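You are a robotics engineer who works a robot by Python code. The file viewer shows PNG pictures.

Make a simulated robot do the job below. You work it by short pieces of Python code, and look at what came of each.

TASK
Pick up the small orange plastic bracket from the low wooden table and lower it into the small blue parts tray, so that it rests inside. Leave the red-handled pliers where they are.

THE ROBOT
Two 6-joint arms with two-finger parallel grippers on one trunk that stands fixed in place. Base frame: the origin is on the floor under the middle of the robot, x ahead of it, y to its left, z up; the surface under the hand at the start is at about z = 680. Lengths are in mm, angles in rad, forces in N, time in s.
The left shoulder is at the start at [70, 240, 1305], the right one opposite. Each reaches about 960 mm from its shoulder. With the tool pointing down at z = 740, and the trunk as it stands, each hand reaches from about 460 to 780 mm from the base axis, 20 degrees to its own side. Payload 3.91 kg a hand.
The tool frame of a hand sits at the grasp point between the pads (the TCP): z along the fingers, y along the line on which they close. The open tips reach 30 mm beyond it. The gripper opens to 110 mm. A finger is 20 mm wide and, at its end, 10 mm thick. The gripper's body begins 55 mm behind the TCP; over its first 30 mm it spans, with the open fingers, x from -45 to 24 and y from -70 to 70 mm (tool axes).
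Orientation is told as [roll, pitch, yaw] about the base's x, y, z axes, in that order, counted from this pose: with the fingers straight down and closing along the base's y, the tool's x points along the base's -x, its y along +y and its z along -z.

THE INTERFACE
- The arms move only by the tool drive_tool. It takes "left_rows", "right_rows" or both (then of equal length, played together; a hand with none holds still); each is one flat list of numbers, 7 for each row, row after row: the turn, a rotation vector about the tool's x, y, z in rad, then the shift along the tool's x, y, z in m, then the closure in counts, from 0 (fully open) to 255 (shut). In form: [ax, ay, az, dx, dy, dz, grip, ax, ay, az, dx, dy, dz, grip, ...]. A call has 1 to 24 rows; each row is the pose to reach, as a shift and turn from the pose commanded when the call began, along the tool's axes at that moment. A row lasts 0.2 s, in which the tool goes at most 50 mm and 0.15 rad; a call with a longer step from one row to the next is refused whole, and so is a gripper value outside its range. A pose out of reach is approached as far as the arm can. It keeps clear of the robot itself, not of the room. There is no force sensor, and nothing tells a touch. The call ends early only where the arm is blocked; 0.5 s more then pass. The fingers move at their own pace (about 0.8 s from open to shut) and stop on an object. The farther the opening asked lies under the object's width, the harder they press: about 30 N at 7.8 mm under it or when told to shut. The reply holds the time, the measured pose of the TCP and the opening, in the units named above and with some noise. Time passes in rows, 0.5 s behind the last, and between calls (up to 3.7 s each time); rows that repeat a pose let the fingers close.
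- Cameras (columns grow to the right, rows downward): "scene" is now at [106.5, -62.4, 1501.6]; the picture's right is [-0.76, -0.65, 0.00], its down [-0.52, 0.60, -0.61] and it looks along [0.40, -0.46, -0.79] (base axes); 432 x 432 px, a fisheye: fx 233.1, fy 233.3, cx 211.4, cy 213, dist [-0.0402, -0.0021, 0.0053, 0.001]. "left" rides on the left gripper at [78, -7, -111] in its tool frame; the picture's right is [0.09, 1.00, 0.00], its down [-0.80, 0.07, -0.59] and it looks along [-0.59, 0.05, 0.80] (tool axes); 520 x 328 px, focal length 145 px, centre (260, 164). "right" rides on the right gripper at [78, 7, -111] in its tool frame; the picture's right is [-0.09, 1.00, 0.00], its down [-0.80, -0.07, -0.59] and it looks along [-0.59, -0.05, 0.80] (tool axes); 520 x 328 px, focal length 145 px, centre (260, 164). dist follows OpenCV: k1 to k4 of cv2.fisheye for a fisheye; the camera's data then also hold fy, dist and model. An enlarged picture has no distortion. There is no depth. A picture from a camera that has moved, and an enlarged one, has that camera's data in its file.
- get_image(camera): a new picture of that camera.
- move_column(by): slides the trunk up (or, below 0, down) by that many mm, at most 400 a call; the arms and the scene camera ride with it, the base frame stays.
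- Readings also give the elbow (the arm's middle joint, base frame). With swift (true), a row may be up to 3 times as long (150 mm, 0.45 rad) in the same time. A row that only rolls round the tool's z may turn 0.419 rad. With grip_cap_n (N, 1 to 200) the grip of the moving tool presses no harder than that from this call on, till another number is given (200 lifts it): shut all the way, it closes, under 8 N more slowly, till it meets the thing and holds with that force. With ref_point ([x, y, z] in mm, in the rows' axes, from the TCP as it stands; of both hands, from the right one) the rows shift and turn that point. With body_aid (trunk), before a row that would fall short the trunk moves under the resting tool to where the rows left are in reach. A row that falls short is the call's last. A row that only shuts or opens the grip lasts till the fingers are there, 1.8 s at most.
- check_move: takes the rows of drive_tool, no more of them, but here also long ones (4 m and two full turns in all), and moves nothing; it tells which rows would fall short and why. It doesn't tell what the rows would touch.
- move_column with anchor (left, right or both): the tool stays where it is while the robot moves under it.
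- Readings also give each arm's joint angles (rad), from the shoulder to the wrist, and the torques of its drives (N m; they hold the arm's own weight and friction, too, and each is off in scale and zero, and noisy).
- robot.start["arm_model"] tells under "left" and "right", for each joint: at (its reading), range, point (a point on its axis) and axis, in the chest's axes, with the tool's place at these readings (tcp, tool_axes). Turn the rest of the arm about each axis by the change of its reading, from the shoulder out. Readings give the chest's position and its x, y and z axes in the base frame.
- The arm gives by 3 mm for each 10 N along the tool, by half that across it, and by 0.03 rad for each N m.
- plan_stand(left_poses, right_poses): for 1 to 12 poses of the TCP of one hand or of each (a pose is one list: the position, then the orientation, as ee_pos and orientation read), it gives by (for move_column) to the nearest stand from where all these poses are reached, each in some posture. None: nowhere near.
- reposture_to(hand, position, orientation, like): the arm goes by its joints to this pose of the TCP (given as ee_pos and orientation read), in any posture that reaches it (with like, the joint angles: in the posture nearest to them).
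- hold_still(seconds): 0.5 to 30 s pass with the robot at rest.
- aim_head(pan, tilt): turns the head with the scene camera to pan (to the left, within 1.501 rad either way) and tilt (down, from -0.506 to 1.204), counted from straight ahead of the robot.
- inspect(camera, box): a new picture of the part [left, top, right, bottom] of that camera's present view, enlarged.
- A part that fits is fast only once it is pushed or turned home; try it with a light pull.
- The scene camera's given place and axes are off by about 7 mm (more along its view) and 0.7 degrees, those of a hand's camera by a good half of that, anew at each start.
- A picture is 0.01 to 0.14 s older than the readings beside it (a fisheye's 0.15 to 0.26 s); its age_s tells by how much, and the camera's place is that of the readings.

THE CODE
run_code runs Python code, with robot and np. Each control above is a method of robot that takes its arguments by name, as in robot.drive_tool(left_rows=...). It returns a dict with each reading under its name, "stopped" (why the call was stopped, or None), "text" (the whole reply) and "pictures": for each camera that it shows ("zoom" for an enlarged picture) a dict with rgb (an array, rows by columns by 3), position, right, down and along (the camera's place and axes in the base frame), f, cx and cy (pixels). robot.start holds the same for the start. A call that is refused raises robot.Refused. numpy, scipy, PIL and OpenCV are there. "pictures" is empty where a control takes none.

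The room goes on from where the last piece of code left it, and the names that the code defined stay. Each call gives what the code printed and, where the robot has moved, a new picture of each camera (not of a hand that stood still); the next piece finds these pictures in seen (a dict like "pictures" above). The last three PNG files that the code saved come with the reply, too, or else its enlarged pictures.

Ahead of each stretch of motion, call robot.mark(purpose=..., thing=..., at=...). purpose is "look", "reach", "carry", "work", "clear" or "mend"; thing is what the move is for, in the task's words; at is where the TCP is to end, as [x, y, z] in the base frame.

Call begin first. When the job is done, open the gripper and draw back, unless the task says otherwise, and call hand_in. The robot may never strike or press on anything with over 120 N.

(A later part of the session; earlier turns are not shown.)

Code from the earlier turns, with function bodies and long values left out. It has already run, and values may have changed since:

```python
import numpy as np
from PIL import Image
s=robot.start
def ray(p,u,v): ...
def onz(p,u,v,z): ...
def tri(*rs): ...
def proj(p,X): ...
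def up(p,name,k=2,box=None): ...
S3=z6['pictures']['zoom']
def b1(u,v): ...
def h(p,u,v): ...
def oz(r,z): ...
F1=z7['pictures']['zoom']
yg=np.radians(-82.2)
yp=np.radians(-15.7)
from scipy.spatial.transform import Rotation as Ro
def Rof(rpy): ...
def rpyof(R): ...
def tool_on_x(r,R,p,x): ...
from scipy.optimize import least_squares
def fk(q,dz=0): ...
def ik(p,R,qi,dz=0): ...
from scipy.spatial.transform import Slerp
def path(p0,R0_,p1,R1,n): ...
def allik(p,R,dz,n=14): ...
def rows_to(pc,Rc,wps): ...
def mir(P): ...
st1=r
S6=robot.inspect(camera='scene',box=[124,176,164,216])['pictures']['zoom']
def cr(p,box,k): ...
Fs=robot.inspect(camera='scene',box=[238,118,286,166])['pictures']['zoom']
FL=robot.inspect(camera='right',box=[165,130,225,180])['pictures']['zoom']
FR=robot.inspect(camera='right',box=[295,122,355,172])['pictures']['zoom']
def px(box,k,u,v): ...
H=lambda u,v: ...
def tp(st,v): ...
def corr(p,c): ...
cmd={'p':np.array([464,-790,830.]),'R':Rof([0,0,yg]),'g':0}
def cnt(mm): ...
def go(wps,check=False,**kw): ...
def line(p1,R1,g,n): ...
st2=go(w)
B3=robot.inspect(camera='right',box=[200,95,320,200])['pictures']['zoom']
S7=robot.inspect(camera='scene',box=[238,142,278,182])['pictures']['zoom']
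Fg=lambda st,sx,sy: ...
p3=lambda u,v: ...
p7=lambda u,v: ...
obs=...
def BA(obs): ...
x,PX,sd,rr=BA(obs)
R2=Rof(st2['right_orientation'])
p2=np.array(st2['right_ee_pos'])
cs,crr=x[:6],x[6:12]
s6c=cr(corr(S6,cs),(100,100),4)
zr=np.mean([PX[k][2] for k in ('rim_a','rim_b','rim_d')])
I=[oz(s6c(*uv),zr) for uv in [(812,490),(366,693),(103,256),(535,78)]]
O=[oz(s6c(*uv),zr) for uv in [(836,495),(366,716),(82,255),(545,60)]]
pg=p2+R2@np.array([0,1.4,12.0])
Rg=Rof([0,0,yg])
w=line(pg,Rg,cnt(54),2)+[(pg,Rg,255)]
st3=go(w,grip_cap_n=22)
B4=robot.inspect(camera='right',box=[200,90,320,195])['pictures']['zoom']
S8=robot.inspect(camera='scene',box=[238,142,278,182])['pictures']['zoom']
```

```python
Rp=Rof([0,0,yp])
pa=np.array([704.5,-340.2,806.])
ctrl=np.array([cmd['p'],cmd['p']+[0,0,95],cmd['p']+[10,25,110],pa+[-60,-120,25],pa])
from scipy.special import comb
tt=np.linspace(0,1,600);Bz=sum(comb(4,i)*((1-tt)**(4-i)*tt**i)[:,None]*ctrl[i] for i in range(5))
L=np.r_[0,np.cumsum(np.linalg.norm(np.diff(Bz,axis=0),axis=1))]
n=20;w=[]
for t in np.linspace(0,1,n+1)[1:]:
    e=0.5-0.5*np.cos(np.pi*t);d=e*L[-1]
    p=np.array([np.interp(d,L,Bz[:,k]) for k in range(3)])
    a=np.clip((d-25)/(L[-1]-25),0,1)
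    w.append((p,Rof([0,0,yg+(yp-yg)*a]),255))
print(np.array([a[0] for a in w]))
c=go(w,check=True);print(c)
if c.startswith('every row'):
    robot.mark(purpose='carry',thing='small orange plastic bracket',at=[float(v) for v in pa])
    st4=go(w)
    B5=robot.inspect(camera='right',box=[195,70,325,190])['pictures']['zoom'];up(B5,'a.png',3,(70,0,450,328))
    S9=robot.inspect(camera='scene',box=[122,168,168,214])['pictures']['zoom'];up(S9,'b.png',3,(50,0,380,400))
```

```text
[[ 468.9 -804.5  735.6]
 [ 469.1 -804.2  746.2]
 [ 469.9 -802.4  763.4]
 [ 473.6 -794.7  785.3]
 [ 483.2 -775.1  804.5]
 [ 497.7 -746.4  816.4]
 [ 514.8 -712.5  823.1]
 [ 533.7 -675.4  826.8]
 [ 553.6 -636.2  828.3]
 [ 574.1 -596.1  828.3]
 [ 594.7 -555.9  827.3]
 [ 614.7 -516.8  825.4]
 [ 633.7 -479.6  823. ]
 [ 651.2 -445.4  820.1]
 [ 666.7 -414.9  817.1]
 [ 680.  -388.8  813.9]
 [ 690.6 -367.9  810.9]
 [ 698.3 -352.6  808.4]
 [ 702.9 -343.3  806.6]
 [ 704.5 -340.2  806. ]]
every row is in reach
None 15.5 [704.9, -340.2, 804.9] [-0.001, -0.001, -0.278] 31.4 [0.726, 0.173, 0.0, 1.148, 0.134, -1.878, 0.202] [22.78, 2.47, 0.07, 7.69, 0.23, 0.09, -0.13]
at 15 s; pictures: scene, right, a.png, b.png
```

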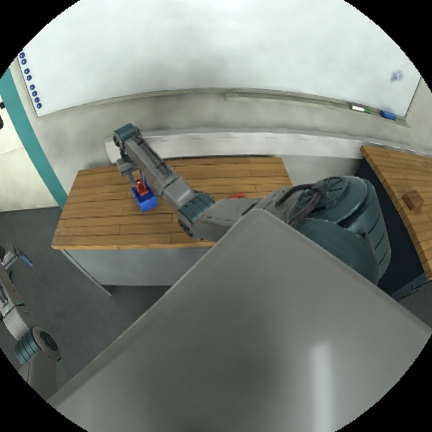

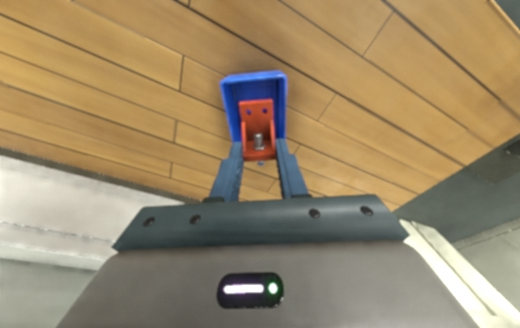

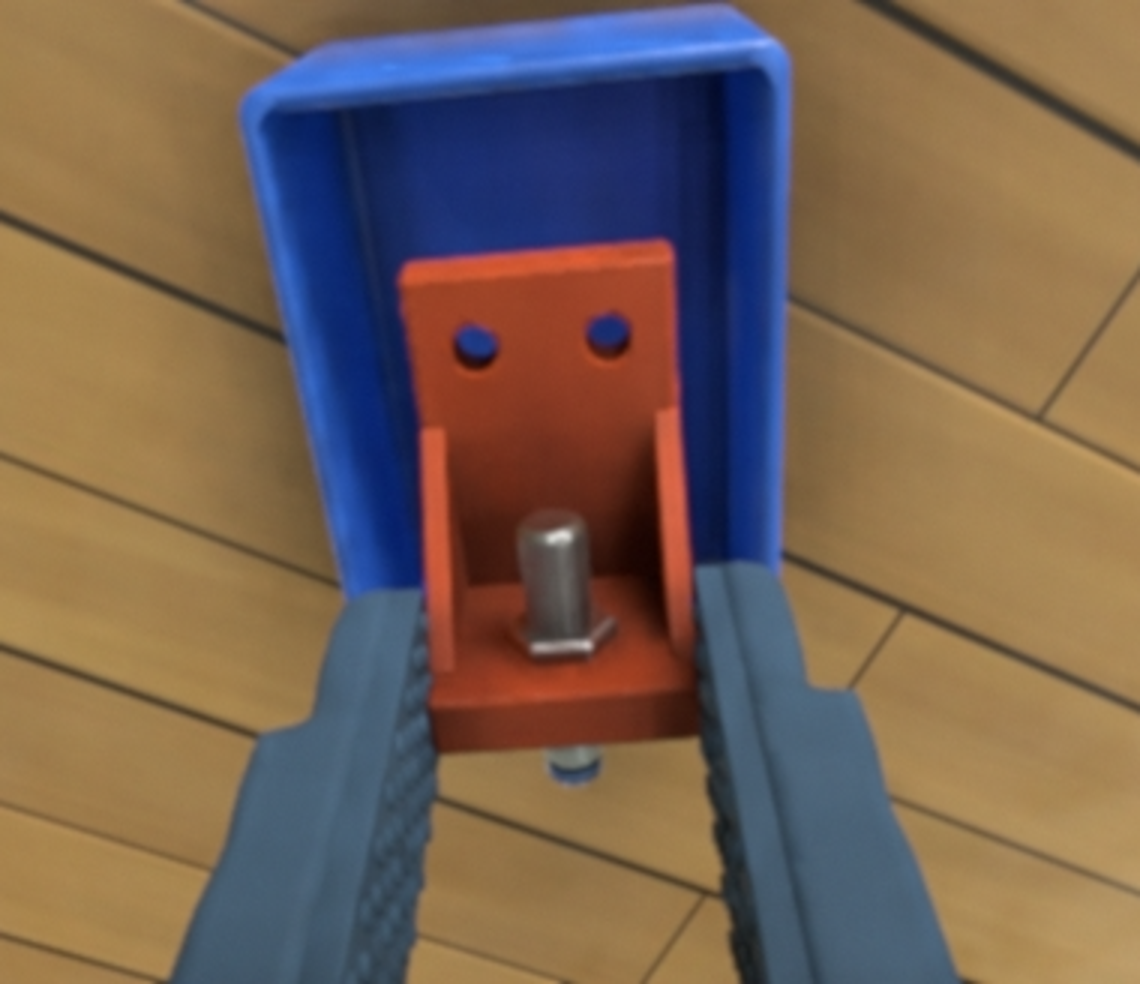

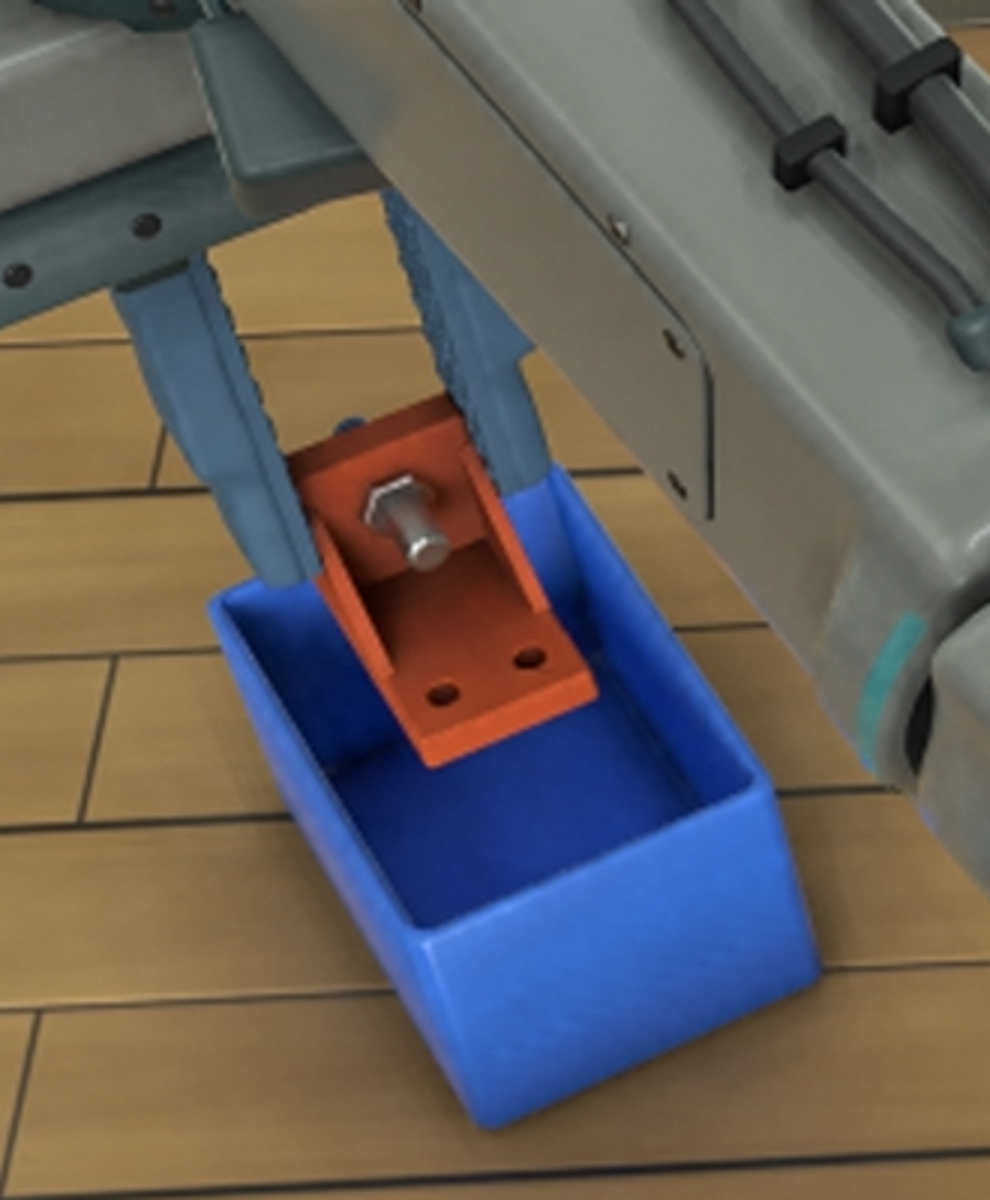

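```python
R4=Rof(st4['right_orientation']);p4=np.array(st4['right_ee_pos'])
b5=cr(corr(B5,crr),(70,0),3)
def tz(r,z):
    o,d=r;o=R4.T@(o-p4);d=R4.T@d;return o+d*(z-o[2])/d[2]
for zt in (66,68,70):
    print(zt,'outL',tz(b5(241,125),zt),tz(b5(342,595),zt),'outR',tz(b5(791,80),zt),tz(b5(781,565),zt),'inner front',tz(b5(280,110),zt),tz(b5(750,68),zt))
print('finger steps',tool_on_x(b5(258,736),R4,p4,9.6),tool_on_x(b5(856,692),R4,p4,9.6),tool_on_x(b5(420,588),R4,p4,9.6),tool_on_x(b5(695,567),R4,p4,9.6))
print('bracket front',tz(b5(403,263),48.5),tz(b5(671,239),48.5))
s9=cr(corr(S9,cs),(50,0),3)
for n_,a,b in [('rim a',(256,104),(764,782)),('rim b',(778,55),(424,938)),('bot a',(322,45),(821,974)),('bot b',(732,5),(487,1130)),('holeL',(476,345),(530,657)),('holeR',(608,333),(442,694))]:
    X,e=tri(b5(*a),s9(*b));print(n_,X,R4.T@(X-p4),round(e[0],1))
# floor: inner back corner seen by the scene camera, directly under the inner rim corner
o,d=s6c(607,322);c=I[3];t=((c-o)[:2]@d[:2])/(d[:2]@d[:2]);print('floor corner',o+t*d,c)
```

```text
66 outL [ 57.1 -35.6  66. ] [ -9.7 -36.   66. ] outR [56.2 33.5 66. ] [-10.2  33.7  66. ] inner front [ 58.3 -30.3  66. ] [57.9 28.5 66. ]
68 outL [ 56.8 -36.1  68. ] [-10.7 -36.5  68. ] outR [56.  33.8 68. ] [-11.3  34.   68. ] inner front [ 58.1 -30.7  68. ] [57.7 28.7 68. ]
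70 outL [ 56.6 -36.6  70. ] [-11.8 -37.   70. ] outR [55.7 34.1 70. ] [-12.3  34.3  70. ] inner front [ 57.8 -31.2  70. ] [57.5 28.9 70. ]
finger steps [  9.6 -30.3  -1.8] [ 9.6 31.4 -1.3] [  9.6 -16.4  28.7] [ 9.6 17.6 28.8]
bracket front [ 43.  -15.2  48.5] [43.  17.1 48.5]
rim a [ 639.  -356.   738.4] [ 59.1 -33.2  66.5] 0.0
rim b [ 657.1 -293.4  737. ] [58.9 31.9 67.8] 0.2
bot a [ 637.4 -355.8  685.4] [ 60.8 -33.4 119.5] 0.2
bot b [ 656.  -292.1  683.9] [ 60.4  32.9 120.9] 0.8
holeL [ 669.3 -336.3  766. ] [35.4 -6.  38.9] 0.7
holeR [ 673.9 -321.1  765.5] [35.1  9.9 39.3] 1.1
floor corner [ 731.5 -380.1  686.6] [ 731.1 -380.9  737. ]
at 15 s; pictures: none, as the robot has not moved
```

```python
B6=robot.inspect(camera='right',box=[215,65,300,120])['pictures']['zoom']
im=B6['rgb'].astype(float);g=im.mean(2);g=np.clip((g-20)/(130-20),0,1)*255
Image.fromarray(g.astype(np.uint8)).resize((1040,656),Image.BICUBIC).save('a.png')
B6c=corr(B6,crr)
def line_px(z,y):
    return [proj(B6c,p4+R4@np.array([xx,y,z])) for xx in (50,40)]
for z in (66,68): print('rim',z,[(y,(np.array(line_px(z,y))*2).round().tolist()) for y in (-36,-33.5,31.3,33.8)])
for z in (117,120,123): print('floor',z,[(y,(np.array(line_px(z,y))*2).round().tolist()) for y in (-33.5,31.3)])
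```

```text
rim 66 [(-36, [[85.0, 329.0], [111.0, 447.0]]), (-33.5, [[112.0, 327.0], [137.0, 445.0]]), (31.3, [[842.0, 259.0], [840.0, 382.0]]), (33.8, [[871.0, 256.0], [868.0, 379.0]])]
rim 68 [(-36, [[89.0, 325.0], [115.0, 441.0]]), (-33.5, [[117.0, 322.0], [141.0, 439.0]]), (31.3, [[839.0, 255.0], [838.0, 377.0]]), (33.8, [[868.0, 252.0], [865.0, 374.0]])]
floor 117 [(-33.5, [[204.0, 237.0], [222.0, 333.0]]), (31.3, [[781.0, 182.0], [781.0, 282.0]])]
floor 120 [(-33.5, [[209.0, 233.0], [226.0, 328.0]]), (31.3, [[778.0, 178.0], [778.0, 277.0]])]
floor 123 [(-33.5, [[213.0, 228.0], [230.0, 323.0]]), (31.3, [[775.0, 175.0], [776.0, 272.0]])]
at 15 s; pictures: a.png
```

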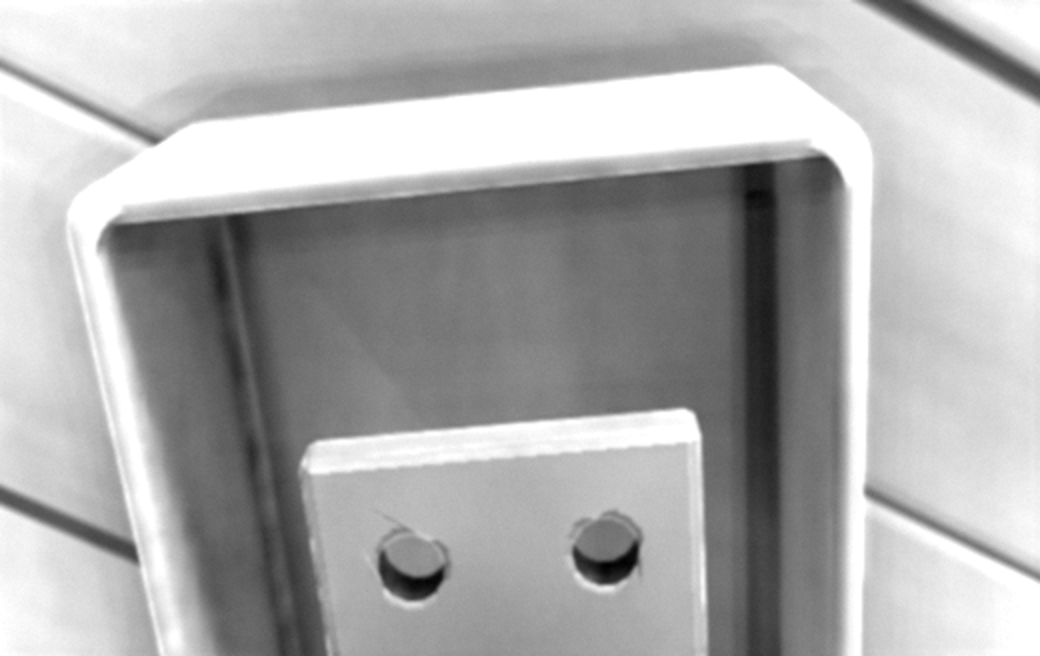

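```python
pp=p4+R4@np.array([0,-1.7,0]);pp[2]=735.3;print(pp)
robot.mark(purpose='carry',thing='small orange plastic bracket',at=[float(v) for v in pp])
w=line(pp,Rp,255,7)
for i,(p,R,g) in enumerate(w):
    if i>=2: p[:2]=pp[:2]
st5=go(w)
B7=robot.inspect(camera='right',box=[190,65,330,205])['pictures']['zoom'];up(B7,'a.png',3,(70,0,450,328))
S10=robot.inspect(camera='scene',box=[122,168,168,214])['pictures']['zoom'];up(S10,'b.png',3,(50,0,380,400))
```

```text
[ 704.4 -341.8  735.3]
None 17.3 [705.4, -342.6, 735.0] [-0.003, -0.001, -0.279] 31.4 [0.693, 0.166, 0.0, 1.011, 0.126, -1.707, 0.188] [21.72, 1.59, -0.08, 7.69, 0.01, 0.09, -0.12]
at 17 s; pictures: scene, right, a.png, b.png
```

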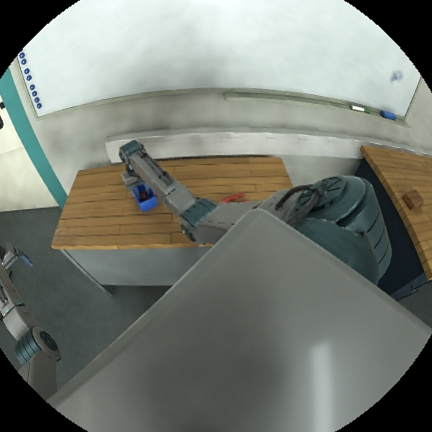

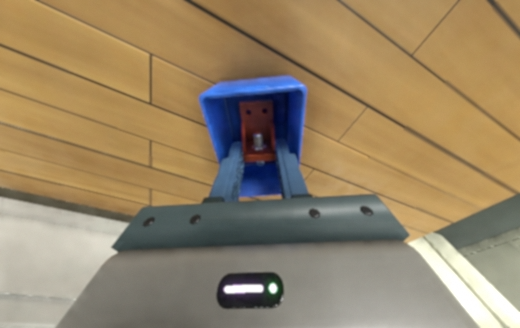

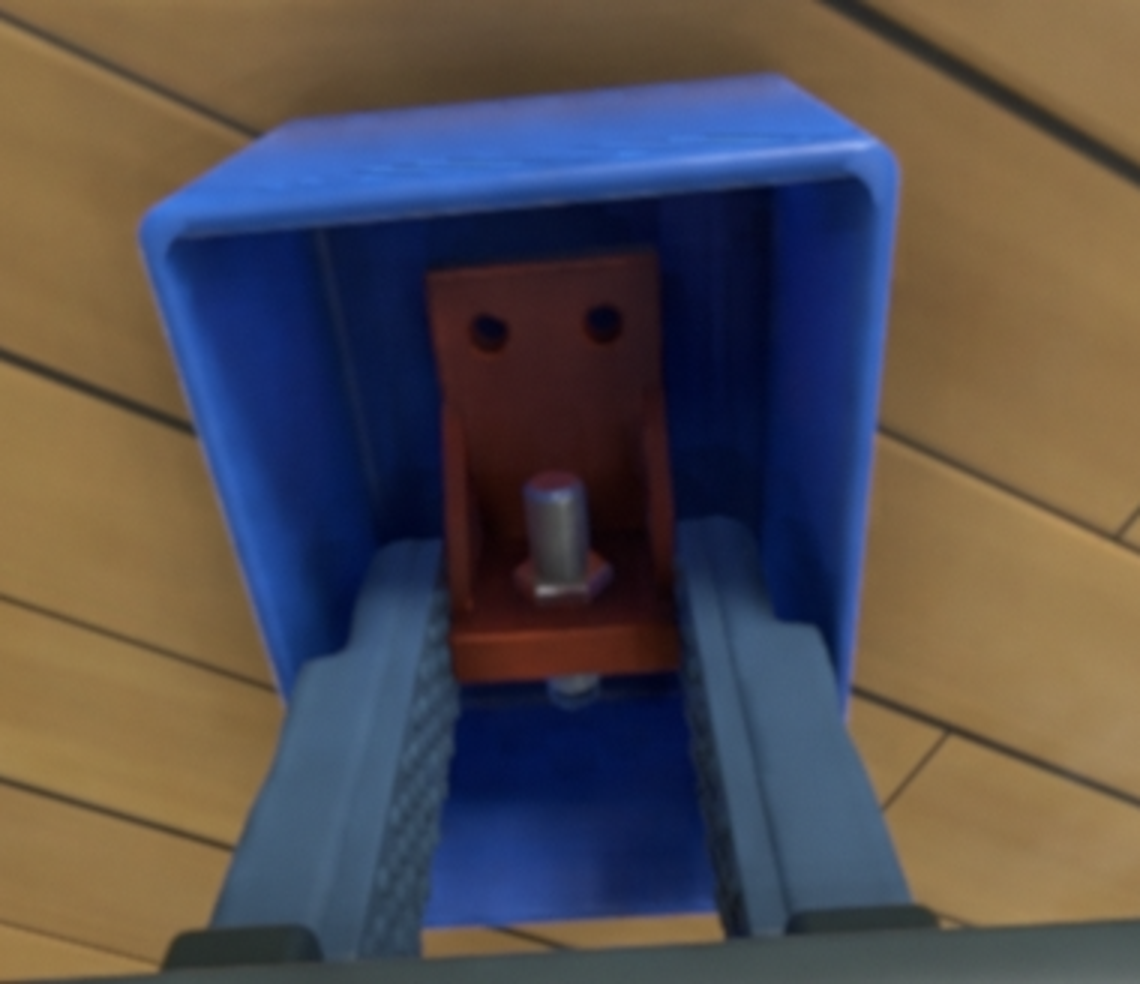

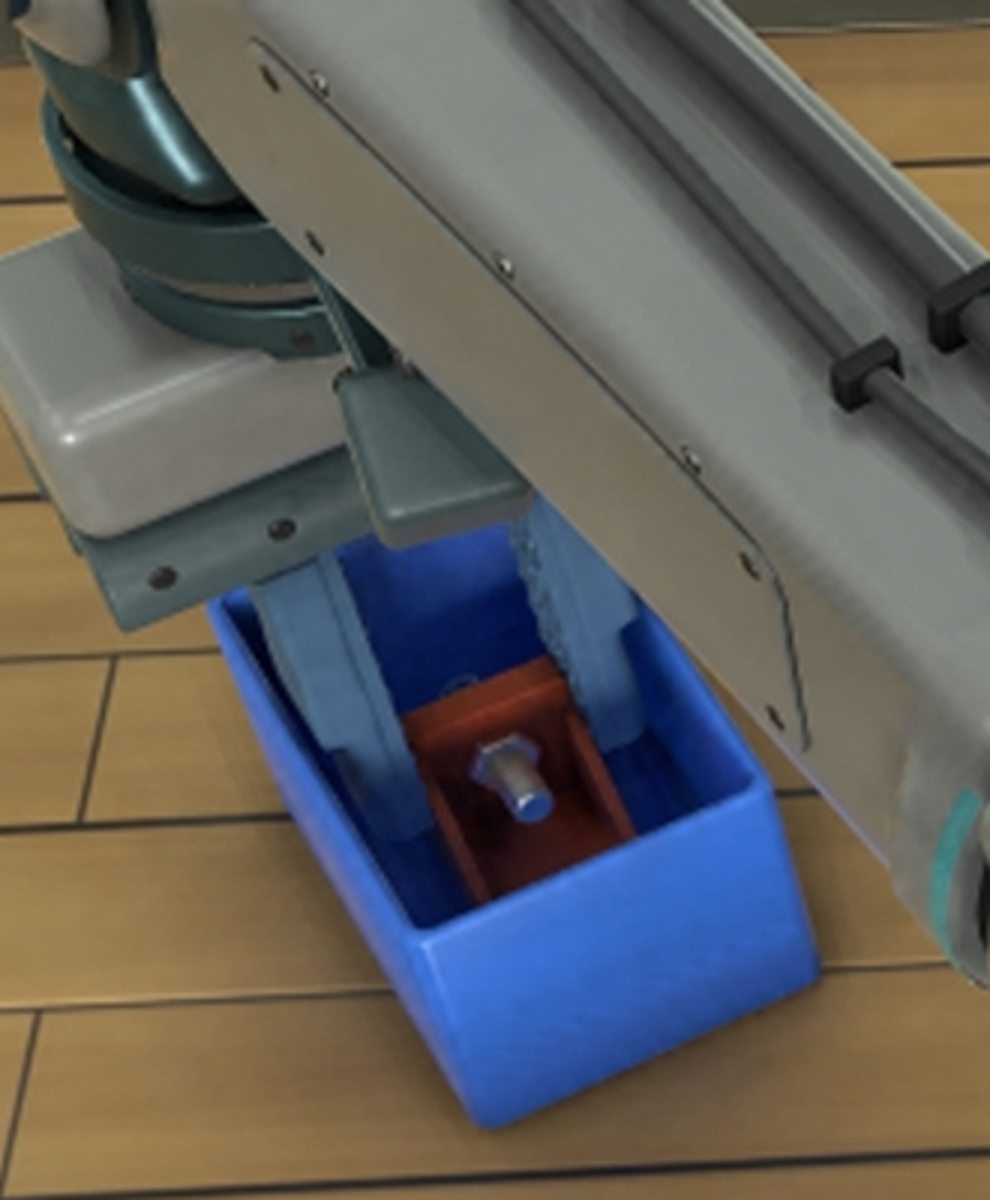

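```python
b7=cr(corr(B7,crr),(70,0),3)
print(tri(b5(1041,417),b7(1118,538)),tri(b5(903,613),b7(949,733)))
print(tri(b5(256,104),b7(155,222)),tri(b5(778,55),b7(882,160)))
R4=Rof(st5['right_orientation']);p4=np.array(st5['right_ee_pos'])
for zt in (-4,-2,0): print(zt,tz(b7(140,240),zt),tz(b7(283,695),zt),tz(b7(899,180),zt),tz(b7(849,700),zt))
print(tool_on_x(b7(304,661),R4,p4,9.6),tool_on_x(b7(820,626),R4,p4,9.6))
b4=cr(corr(B4,crr),(70,0),3)
R3=Rof(st3['right_orientation']);p3_=np.array(st3['right_ee_pos'])
print('holes in hand: at grasp',R3.T@b4(460,209)[1]*100,'now',R4.T@b7(489,331)[1]*100)
```

```text
(array([ 738.4, -257.9,  689.5]), [np.float64(0.6963901005076646), np.float64(0.6963901005077348)]) (array([ 770.9, -289.9,  688.5]), [np.float64(0.2755926758961897), np.float64(0.27559267589615033)])
(array([ 639.2, -354.9,  742.3]), [np.float64(0.41719678193727605), np.float64(0.4171967819371541)]) (array([ 656.5, -294.4,  744.6]), [np.float64(0.5632410852524987), np.float64(0.5632410852525378)])
-4 [ 57.9 -33.1  -4. ] [  6. -33.  -4.] [57.  35.7 -4. ] [-0.6 35.6 -4. ]
-2 [ 57.5 -33.9  -2. ] [  4.6 -33.9  -2. ] [56.7 36.2 -2. ] [-2.1 36.1 -2. ]
0 [ 57.2 -34.7   0. ] [  3.2 -34.7   0. ] [56.3 36.8  0. ] [-3.6 36.7  0. ]
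[  9.6 -29.9  -2.3] [ 9.6 31.8 -2.6]
holes in hand: at grasp [-28.5 -10.   95.3] now [-27.9 -10.1  95.5]
at 17 s; pictures: none, as the robot has not moved
```

```python
robot.mark(purpose='clear',thing='small orange plastic bracket',at=[float(v) for v in cmd['p']])
st6=go([(cmd['p'],Rp,cnt(34.9))])
B8=robot.inspect(camera='right',box=[190,65,330,205])['pictures']['zoom'];up(B8,'a.png',3,(70,0,450,328))
S11=robot.inspect(camera='scene',box=[122,168,168,214])['pictures']['zoom'];up(S11,'b.png',3,(50,0,380,400))
```

```text
None 18.0 [704.2, -341.5, 735.5] [-0.003, 0.001, -0.278] 34.6 [0.695, 0.164, 0.0, 1.009, 0.124, -1.709, 0.188] [19.78, 2.41, -0.12, 7.3, 0.14, -0.11, -0.04]
at 18 s; pictures: scene, right, a.png, b.png
```

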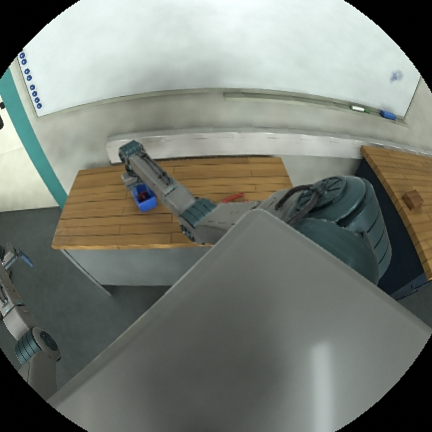

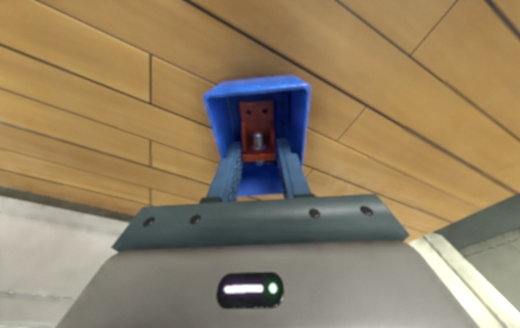

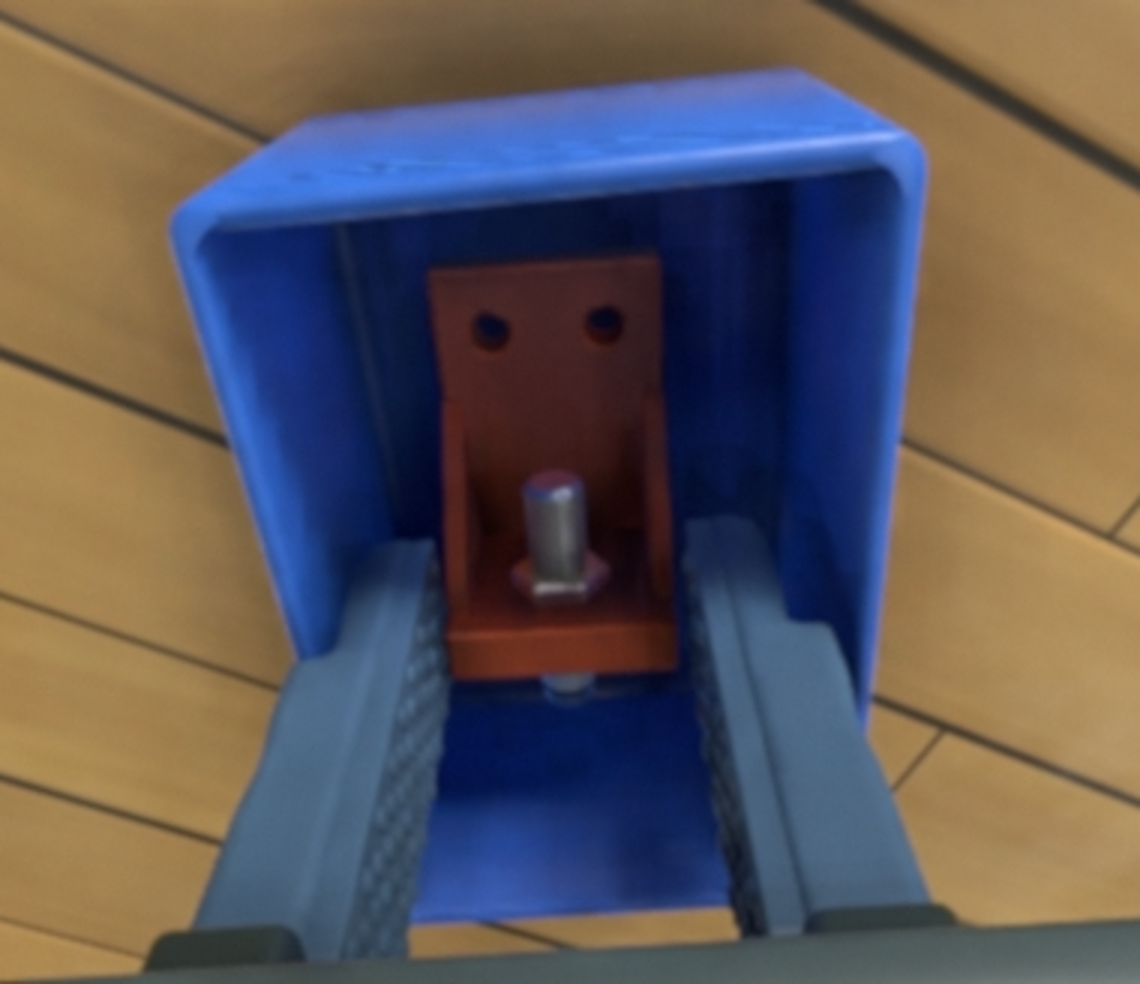

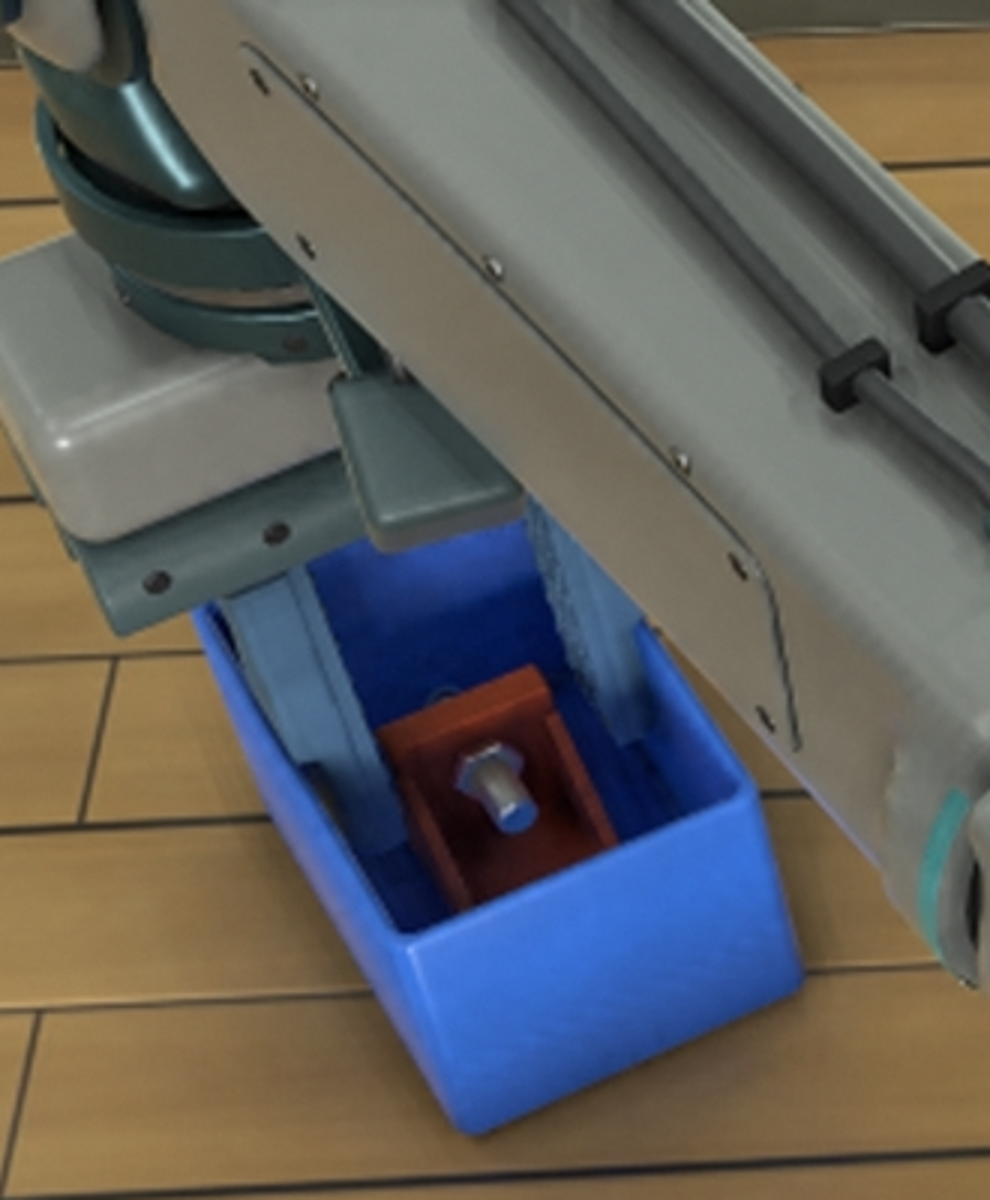

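```python
B9=robot.inspect(camera='right',box=[190,65,330,205])['pictures']['zoom'];up(B9,'a.png',3,(70,0,450,328))
S12=robot.inspect(camera='scene',box=[122,168,168,214])['pictures']['zoom'];up(S12,'b.png',3,(50,0,380,400))
print(oz(s9(487,1130),681),oz(cr(corr(S12,cs),(50,0),3)(472,1137),681))
w=line(cmd['p']+[0,0,100],Rp,cnt(34.9),7);print(go(w,check=True))
```

```text
[ 658.7 -292.4  681. ] [ 659.6 -289.5  681. ]
every row is in reach
at 18 s; pictures: scene, a.png, b.png
```

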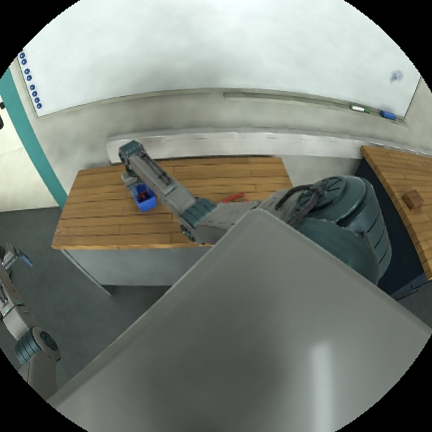

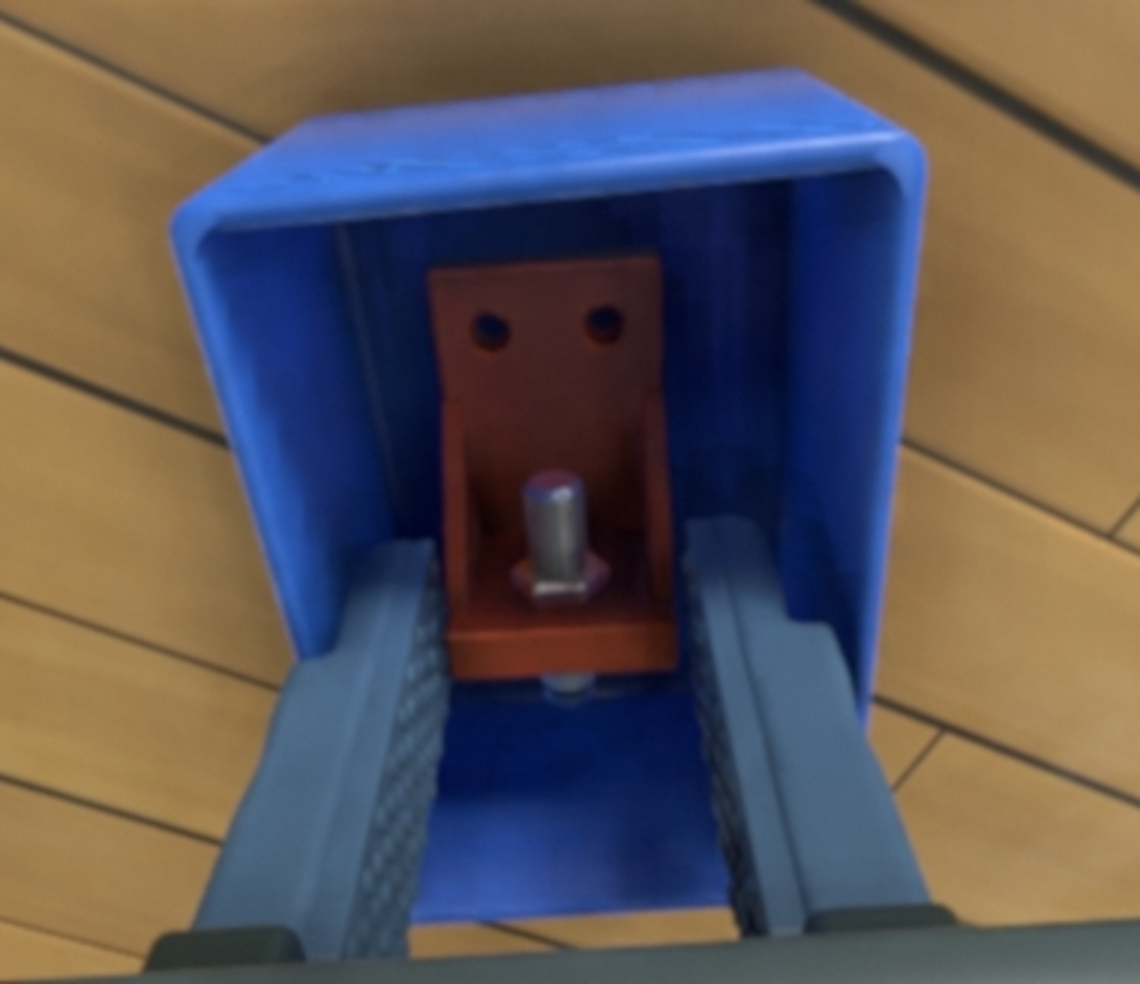

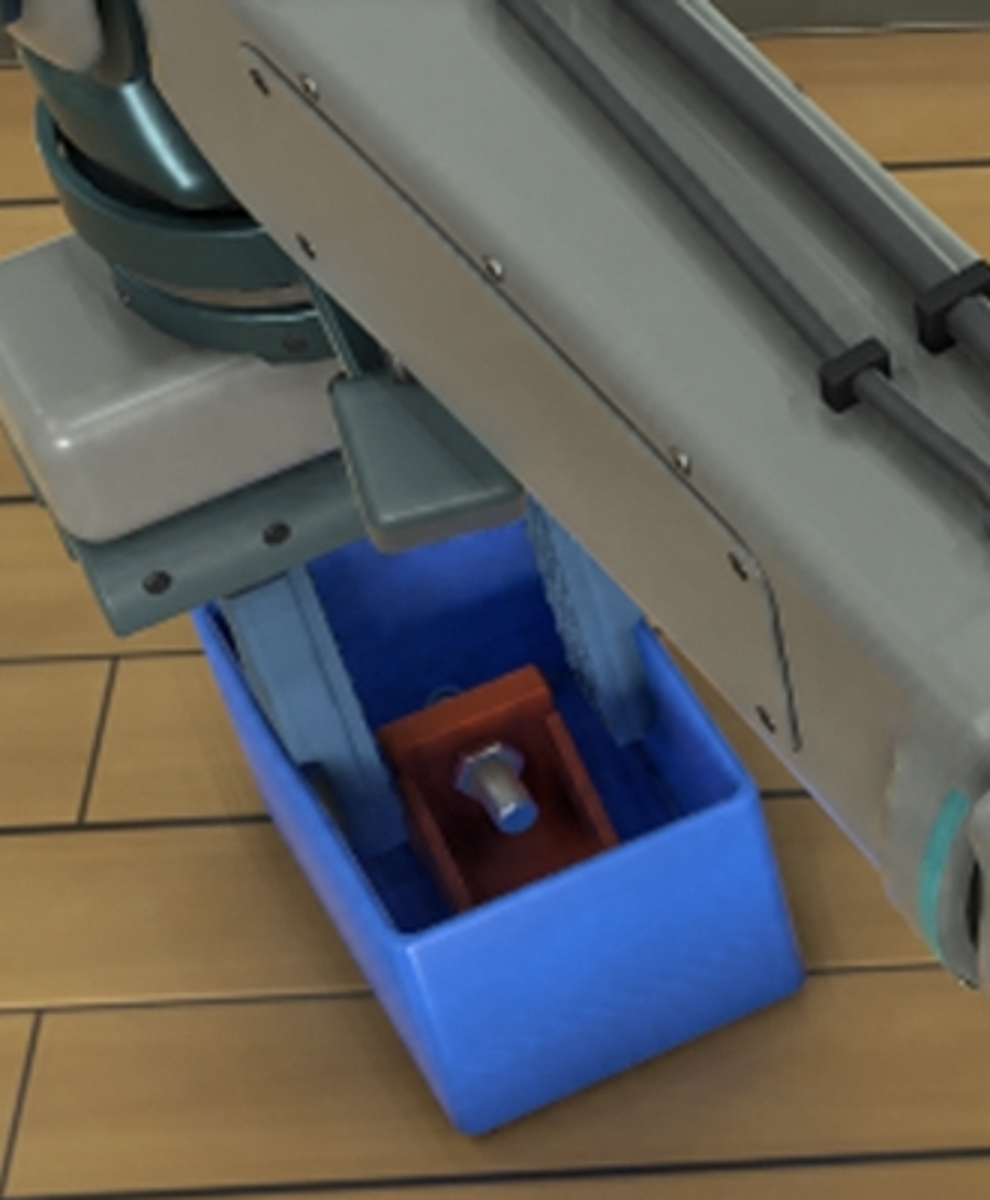

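```python
pe=cmd['p']+[0,0,105];z0=cmd['p'][2]
w=[(p,R,0 if p[2]-z0>80 else g) for p,R,g in line(pe,Rp,cnt(34.9),9)]
c=go(w,check=True);print(c,[(round(p[2]),round(g)) for p,R,g in w])
if c.startswith('every row'):
    robot.mark(purpose='clear',thing='small orange plastic bracket',at=[float(v) for v in pe])
    st7=go(w)
    B10=robot.inspect(camera='right',box=[205,60,315,160])['pictures']['zoom'];up(B10,'a.png',2)
    S13=robot.inspect(camera='scene',box=[122,168,168,214])['pictures']['zoom'];up(S13,'b.png',2)
    S14=robot.inspect(camera='scene',box=[195,175,265,225])['pictures']['zoom'];up(S14,'c.png',2)
```

```text
every row is in reach [(738, 174), (748, 174), (762, 174), (779, 174), (797, 174), (814, 174), (828, 0), (837, 0), (840, 0)]
None 20.4 [702.9, -340.1, 839.2] [-0.001, -0.001, -0.278] 109.9 [0.752, 0.18, 0.0, 1.199, 0.14, -1.955, 0.206] [22.63, 2.18, 0.1, 7.59, 0.13, 0.05, -0.09]
at 20 s; pictures: scene, right, a.png, b.png, c.png
```

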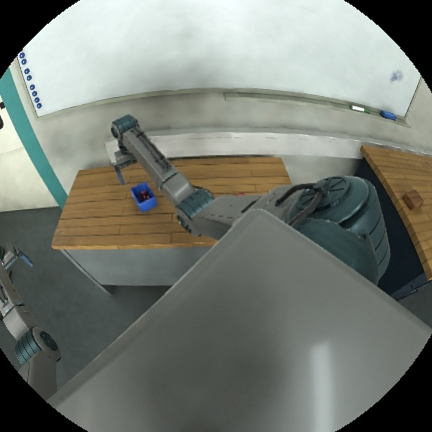

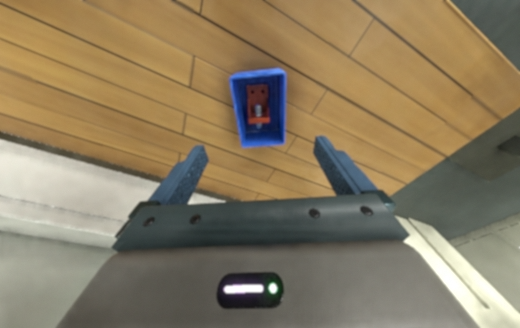

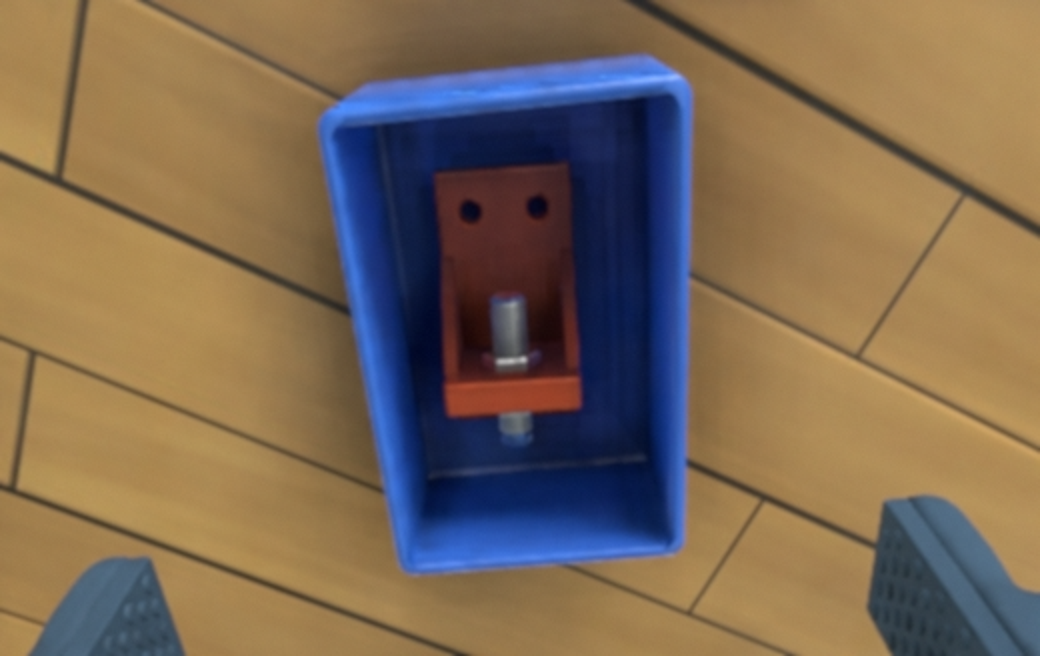

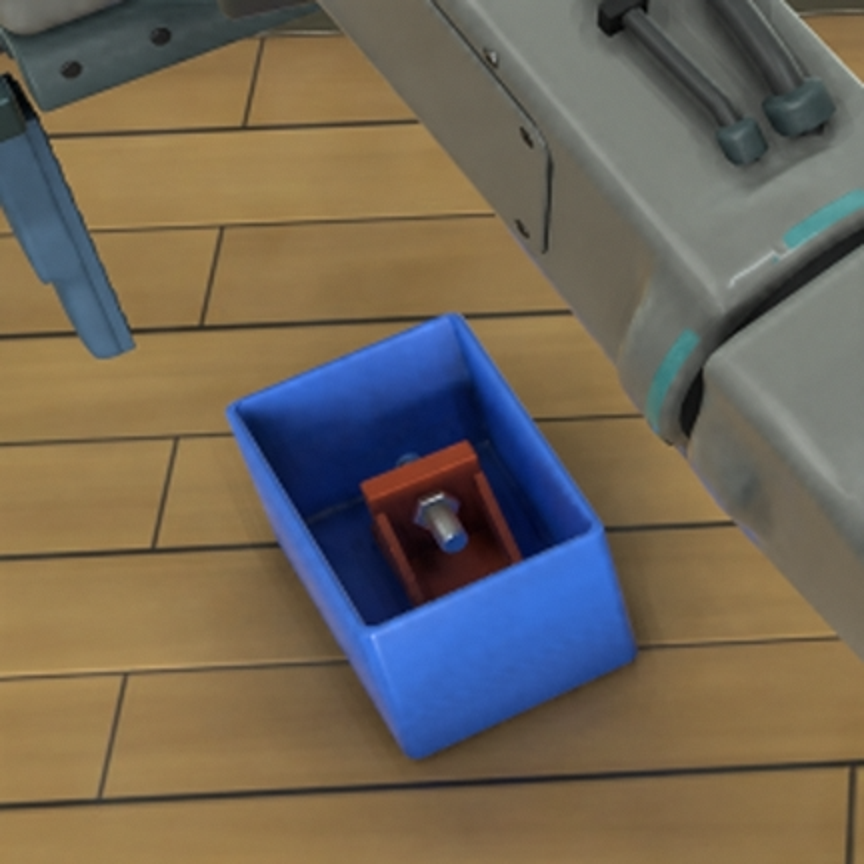

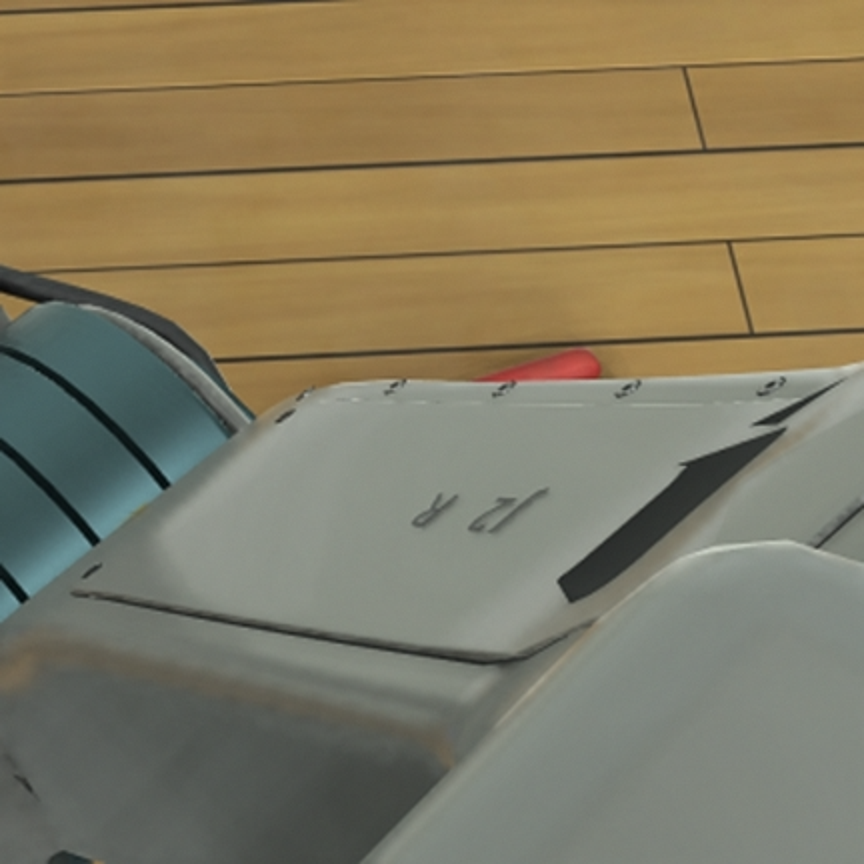

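```python
print(oz(h(corr(S3,cs),252,757),690),oz(h(corr(S14,cs),584,365),690))
```

```text
[ 415.7 -620.1  690. ] [ 416.3 -621.5  690. ]
at 20 s; pictures: none, as the robot has not moved
```

Request:
hand_in()

```text
Handed in.
```

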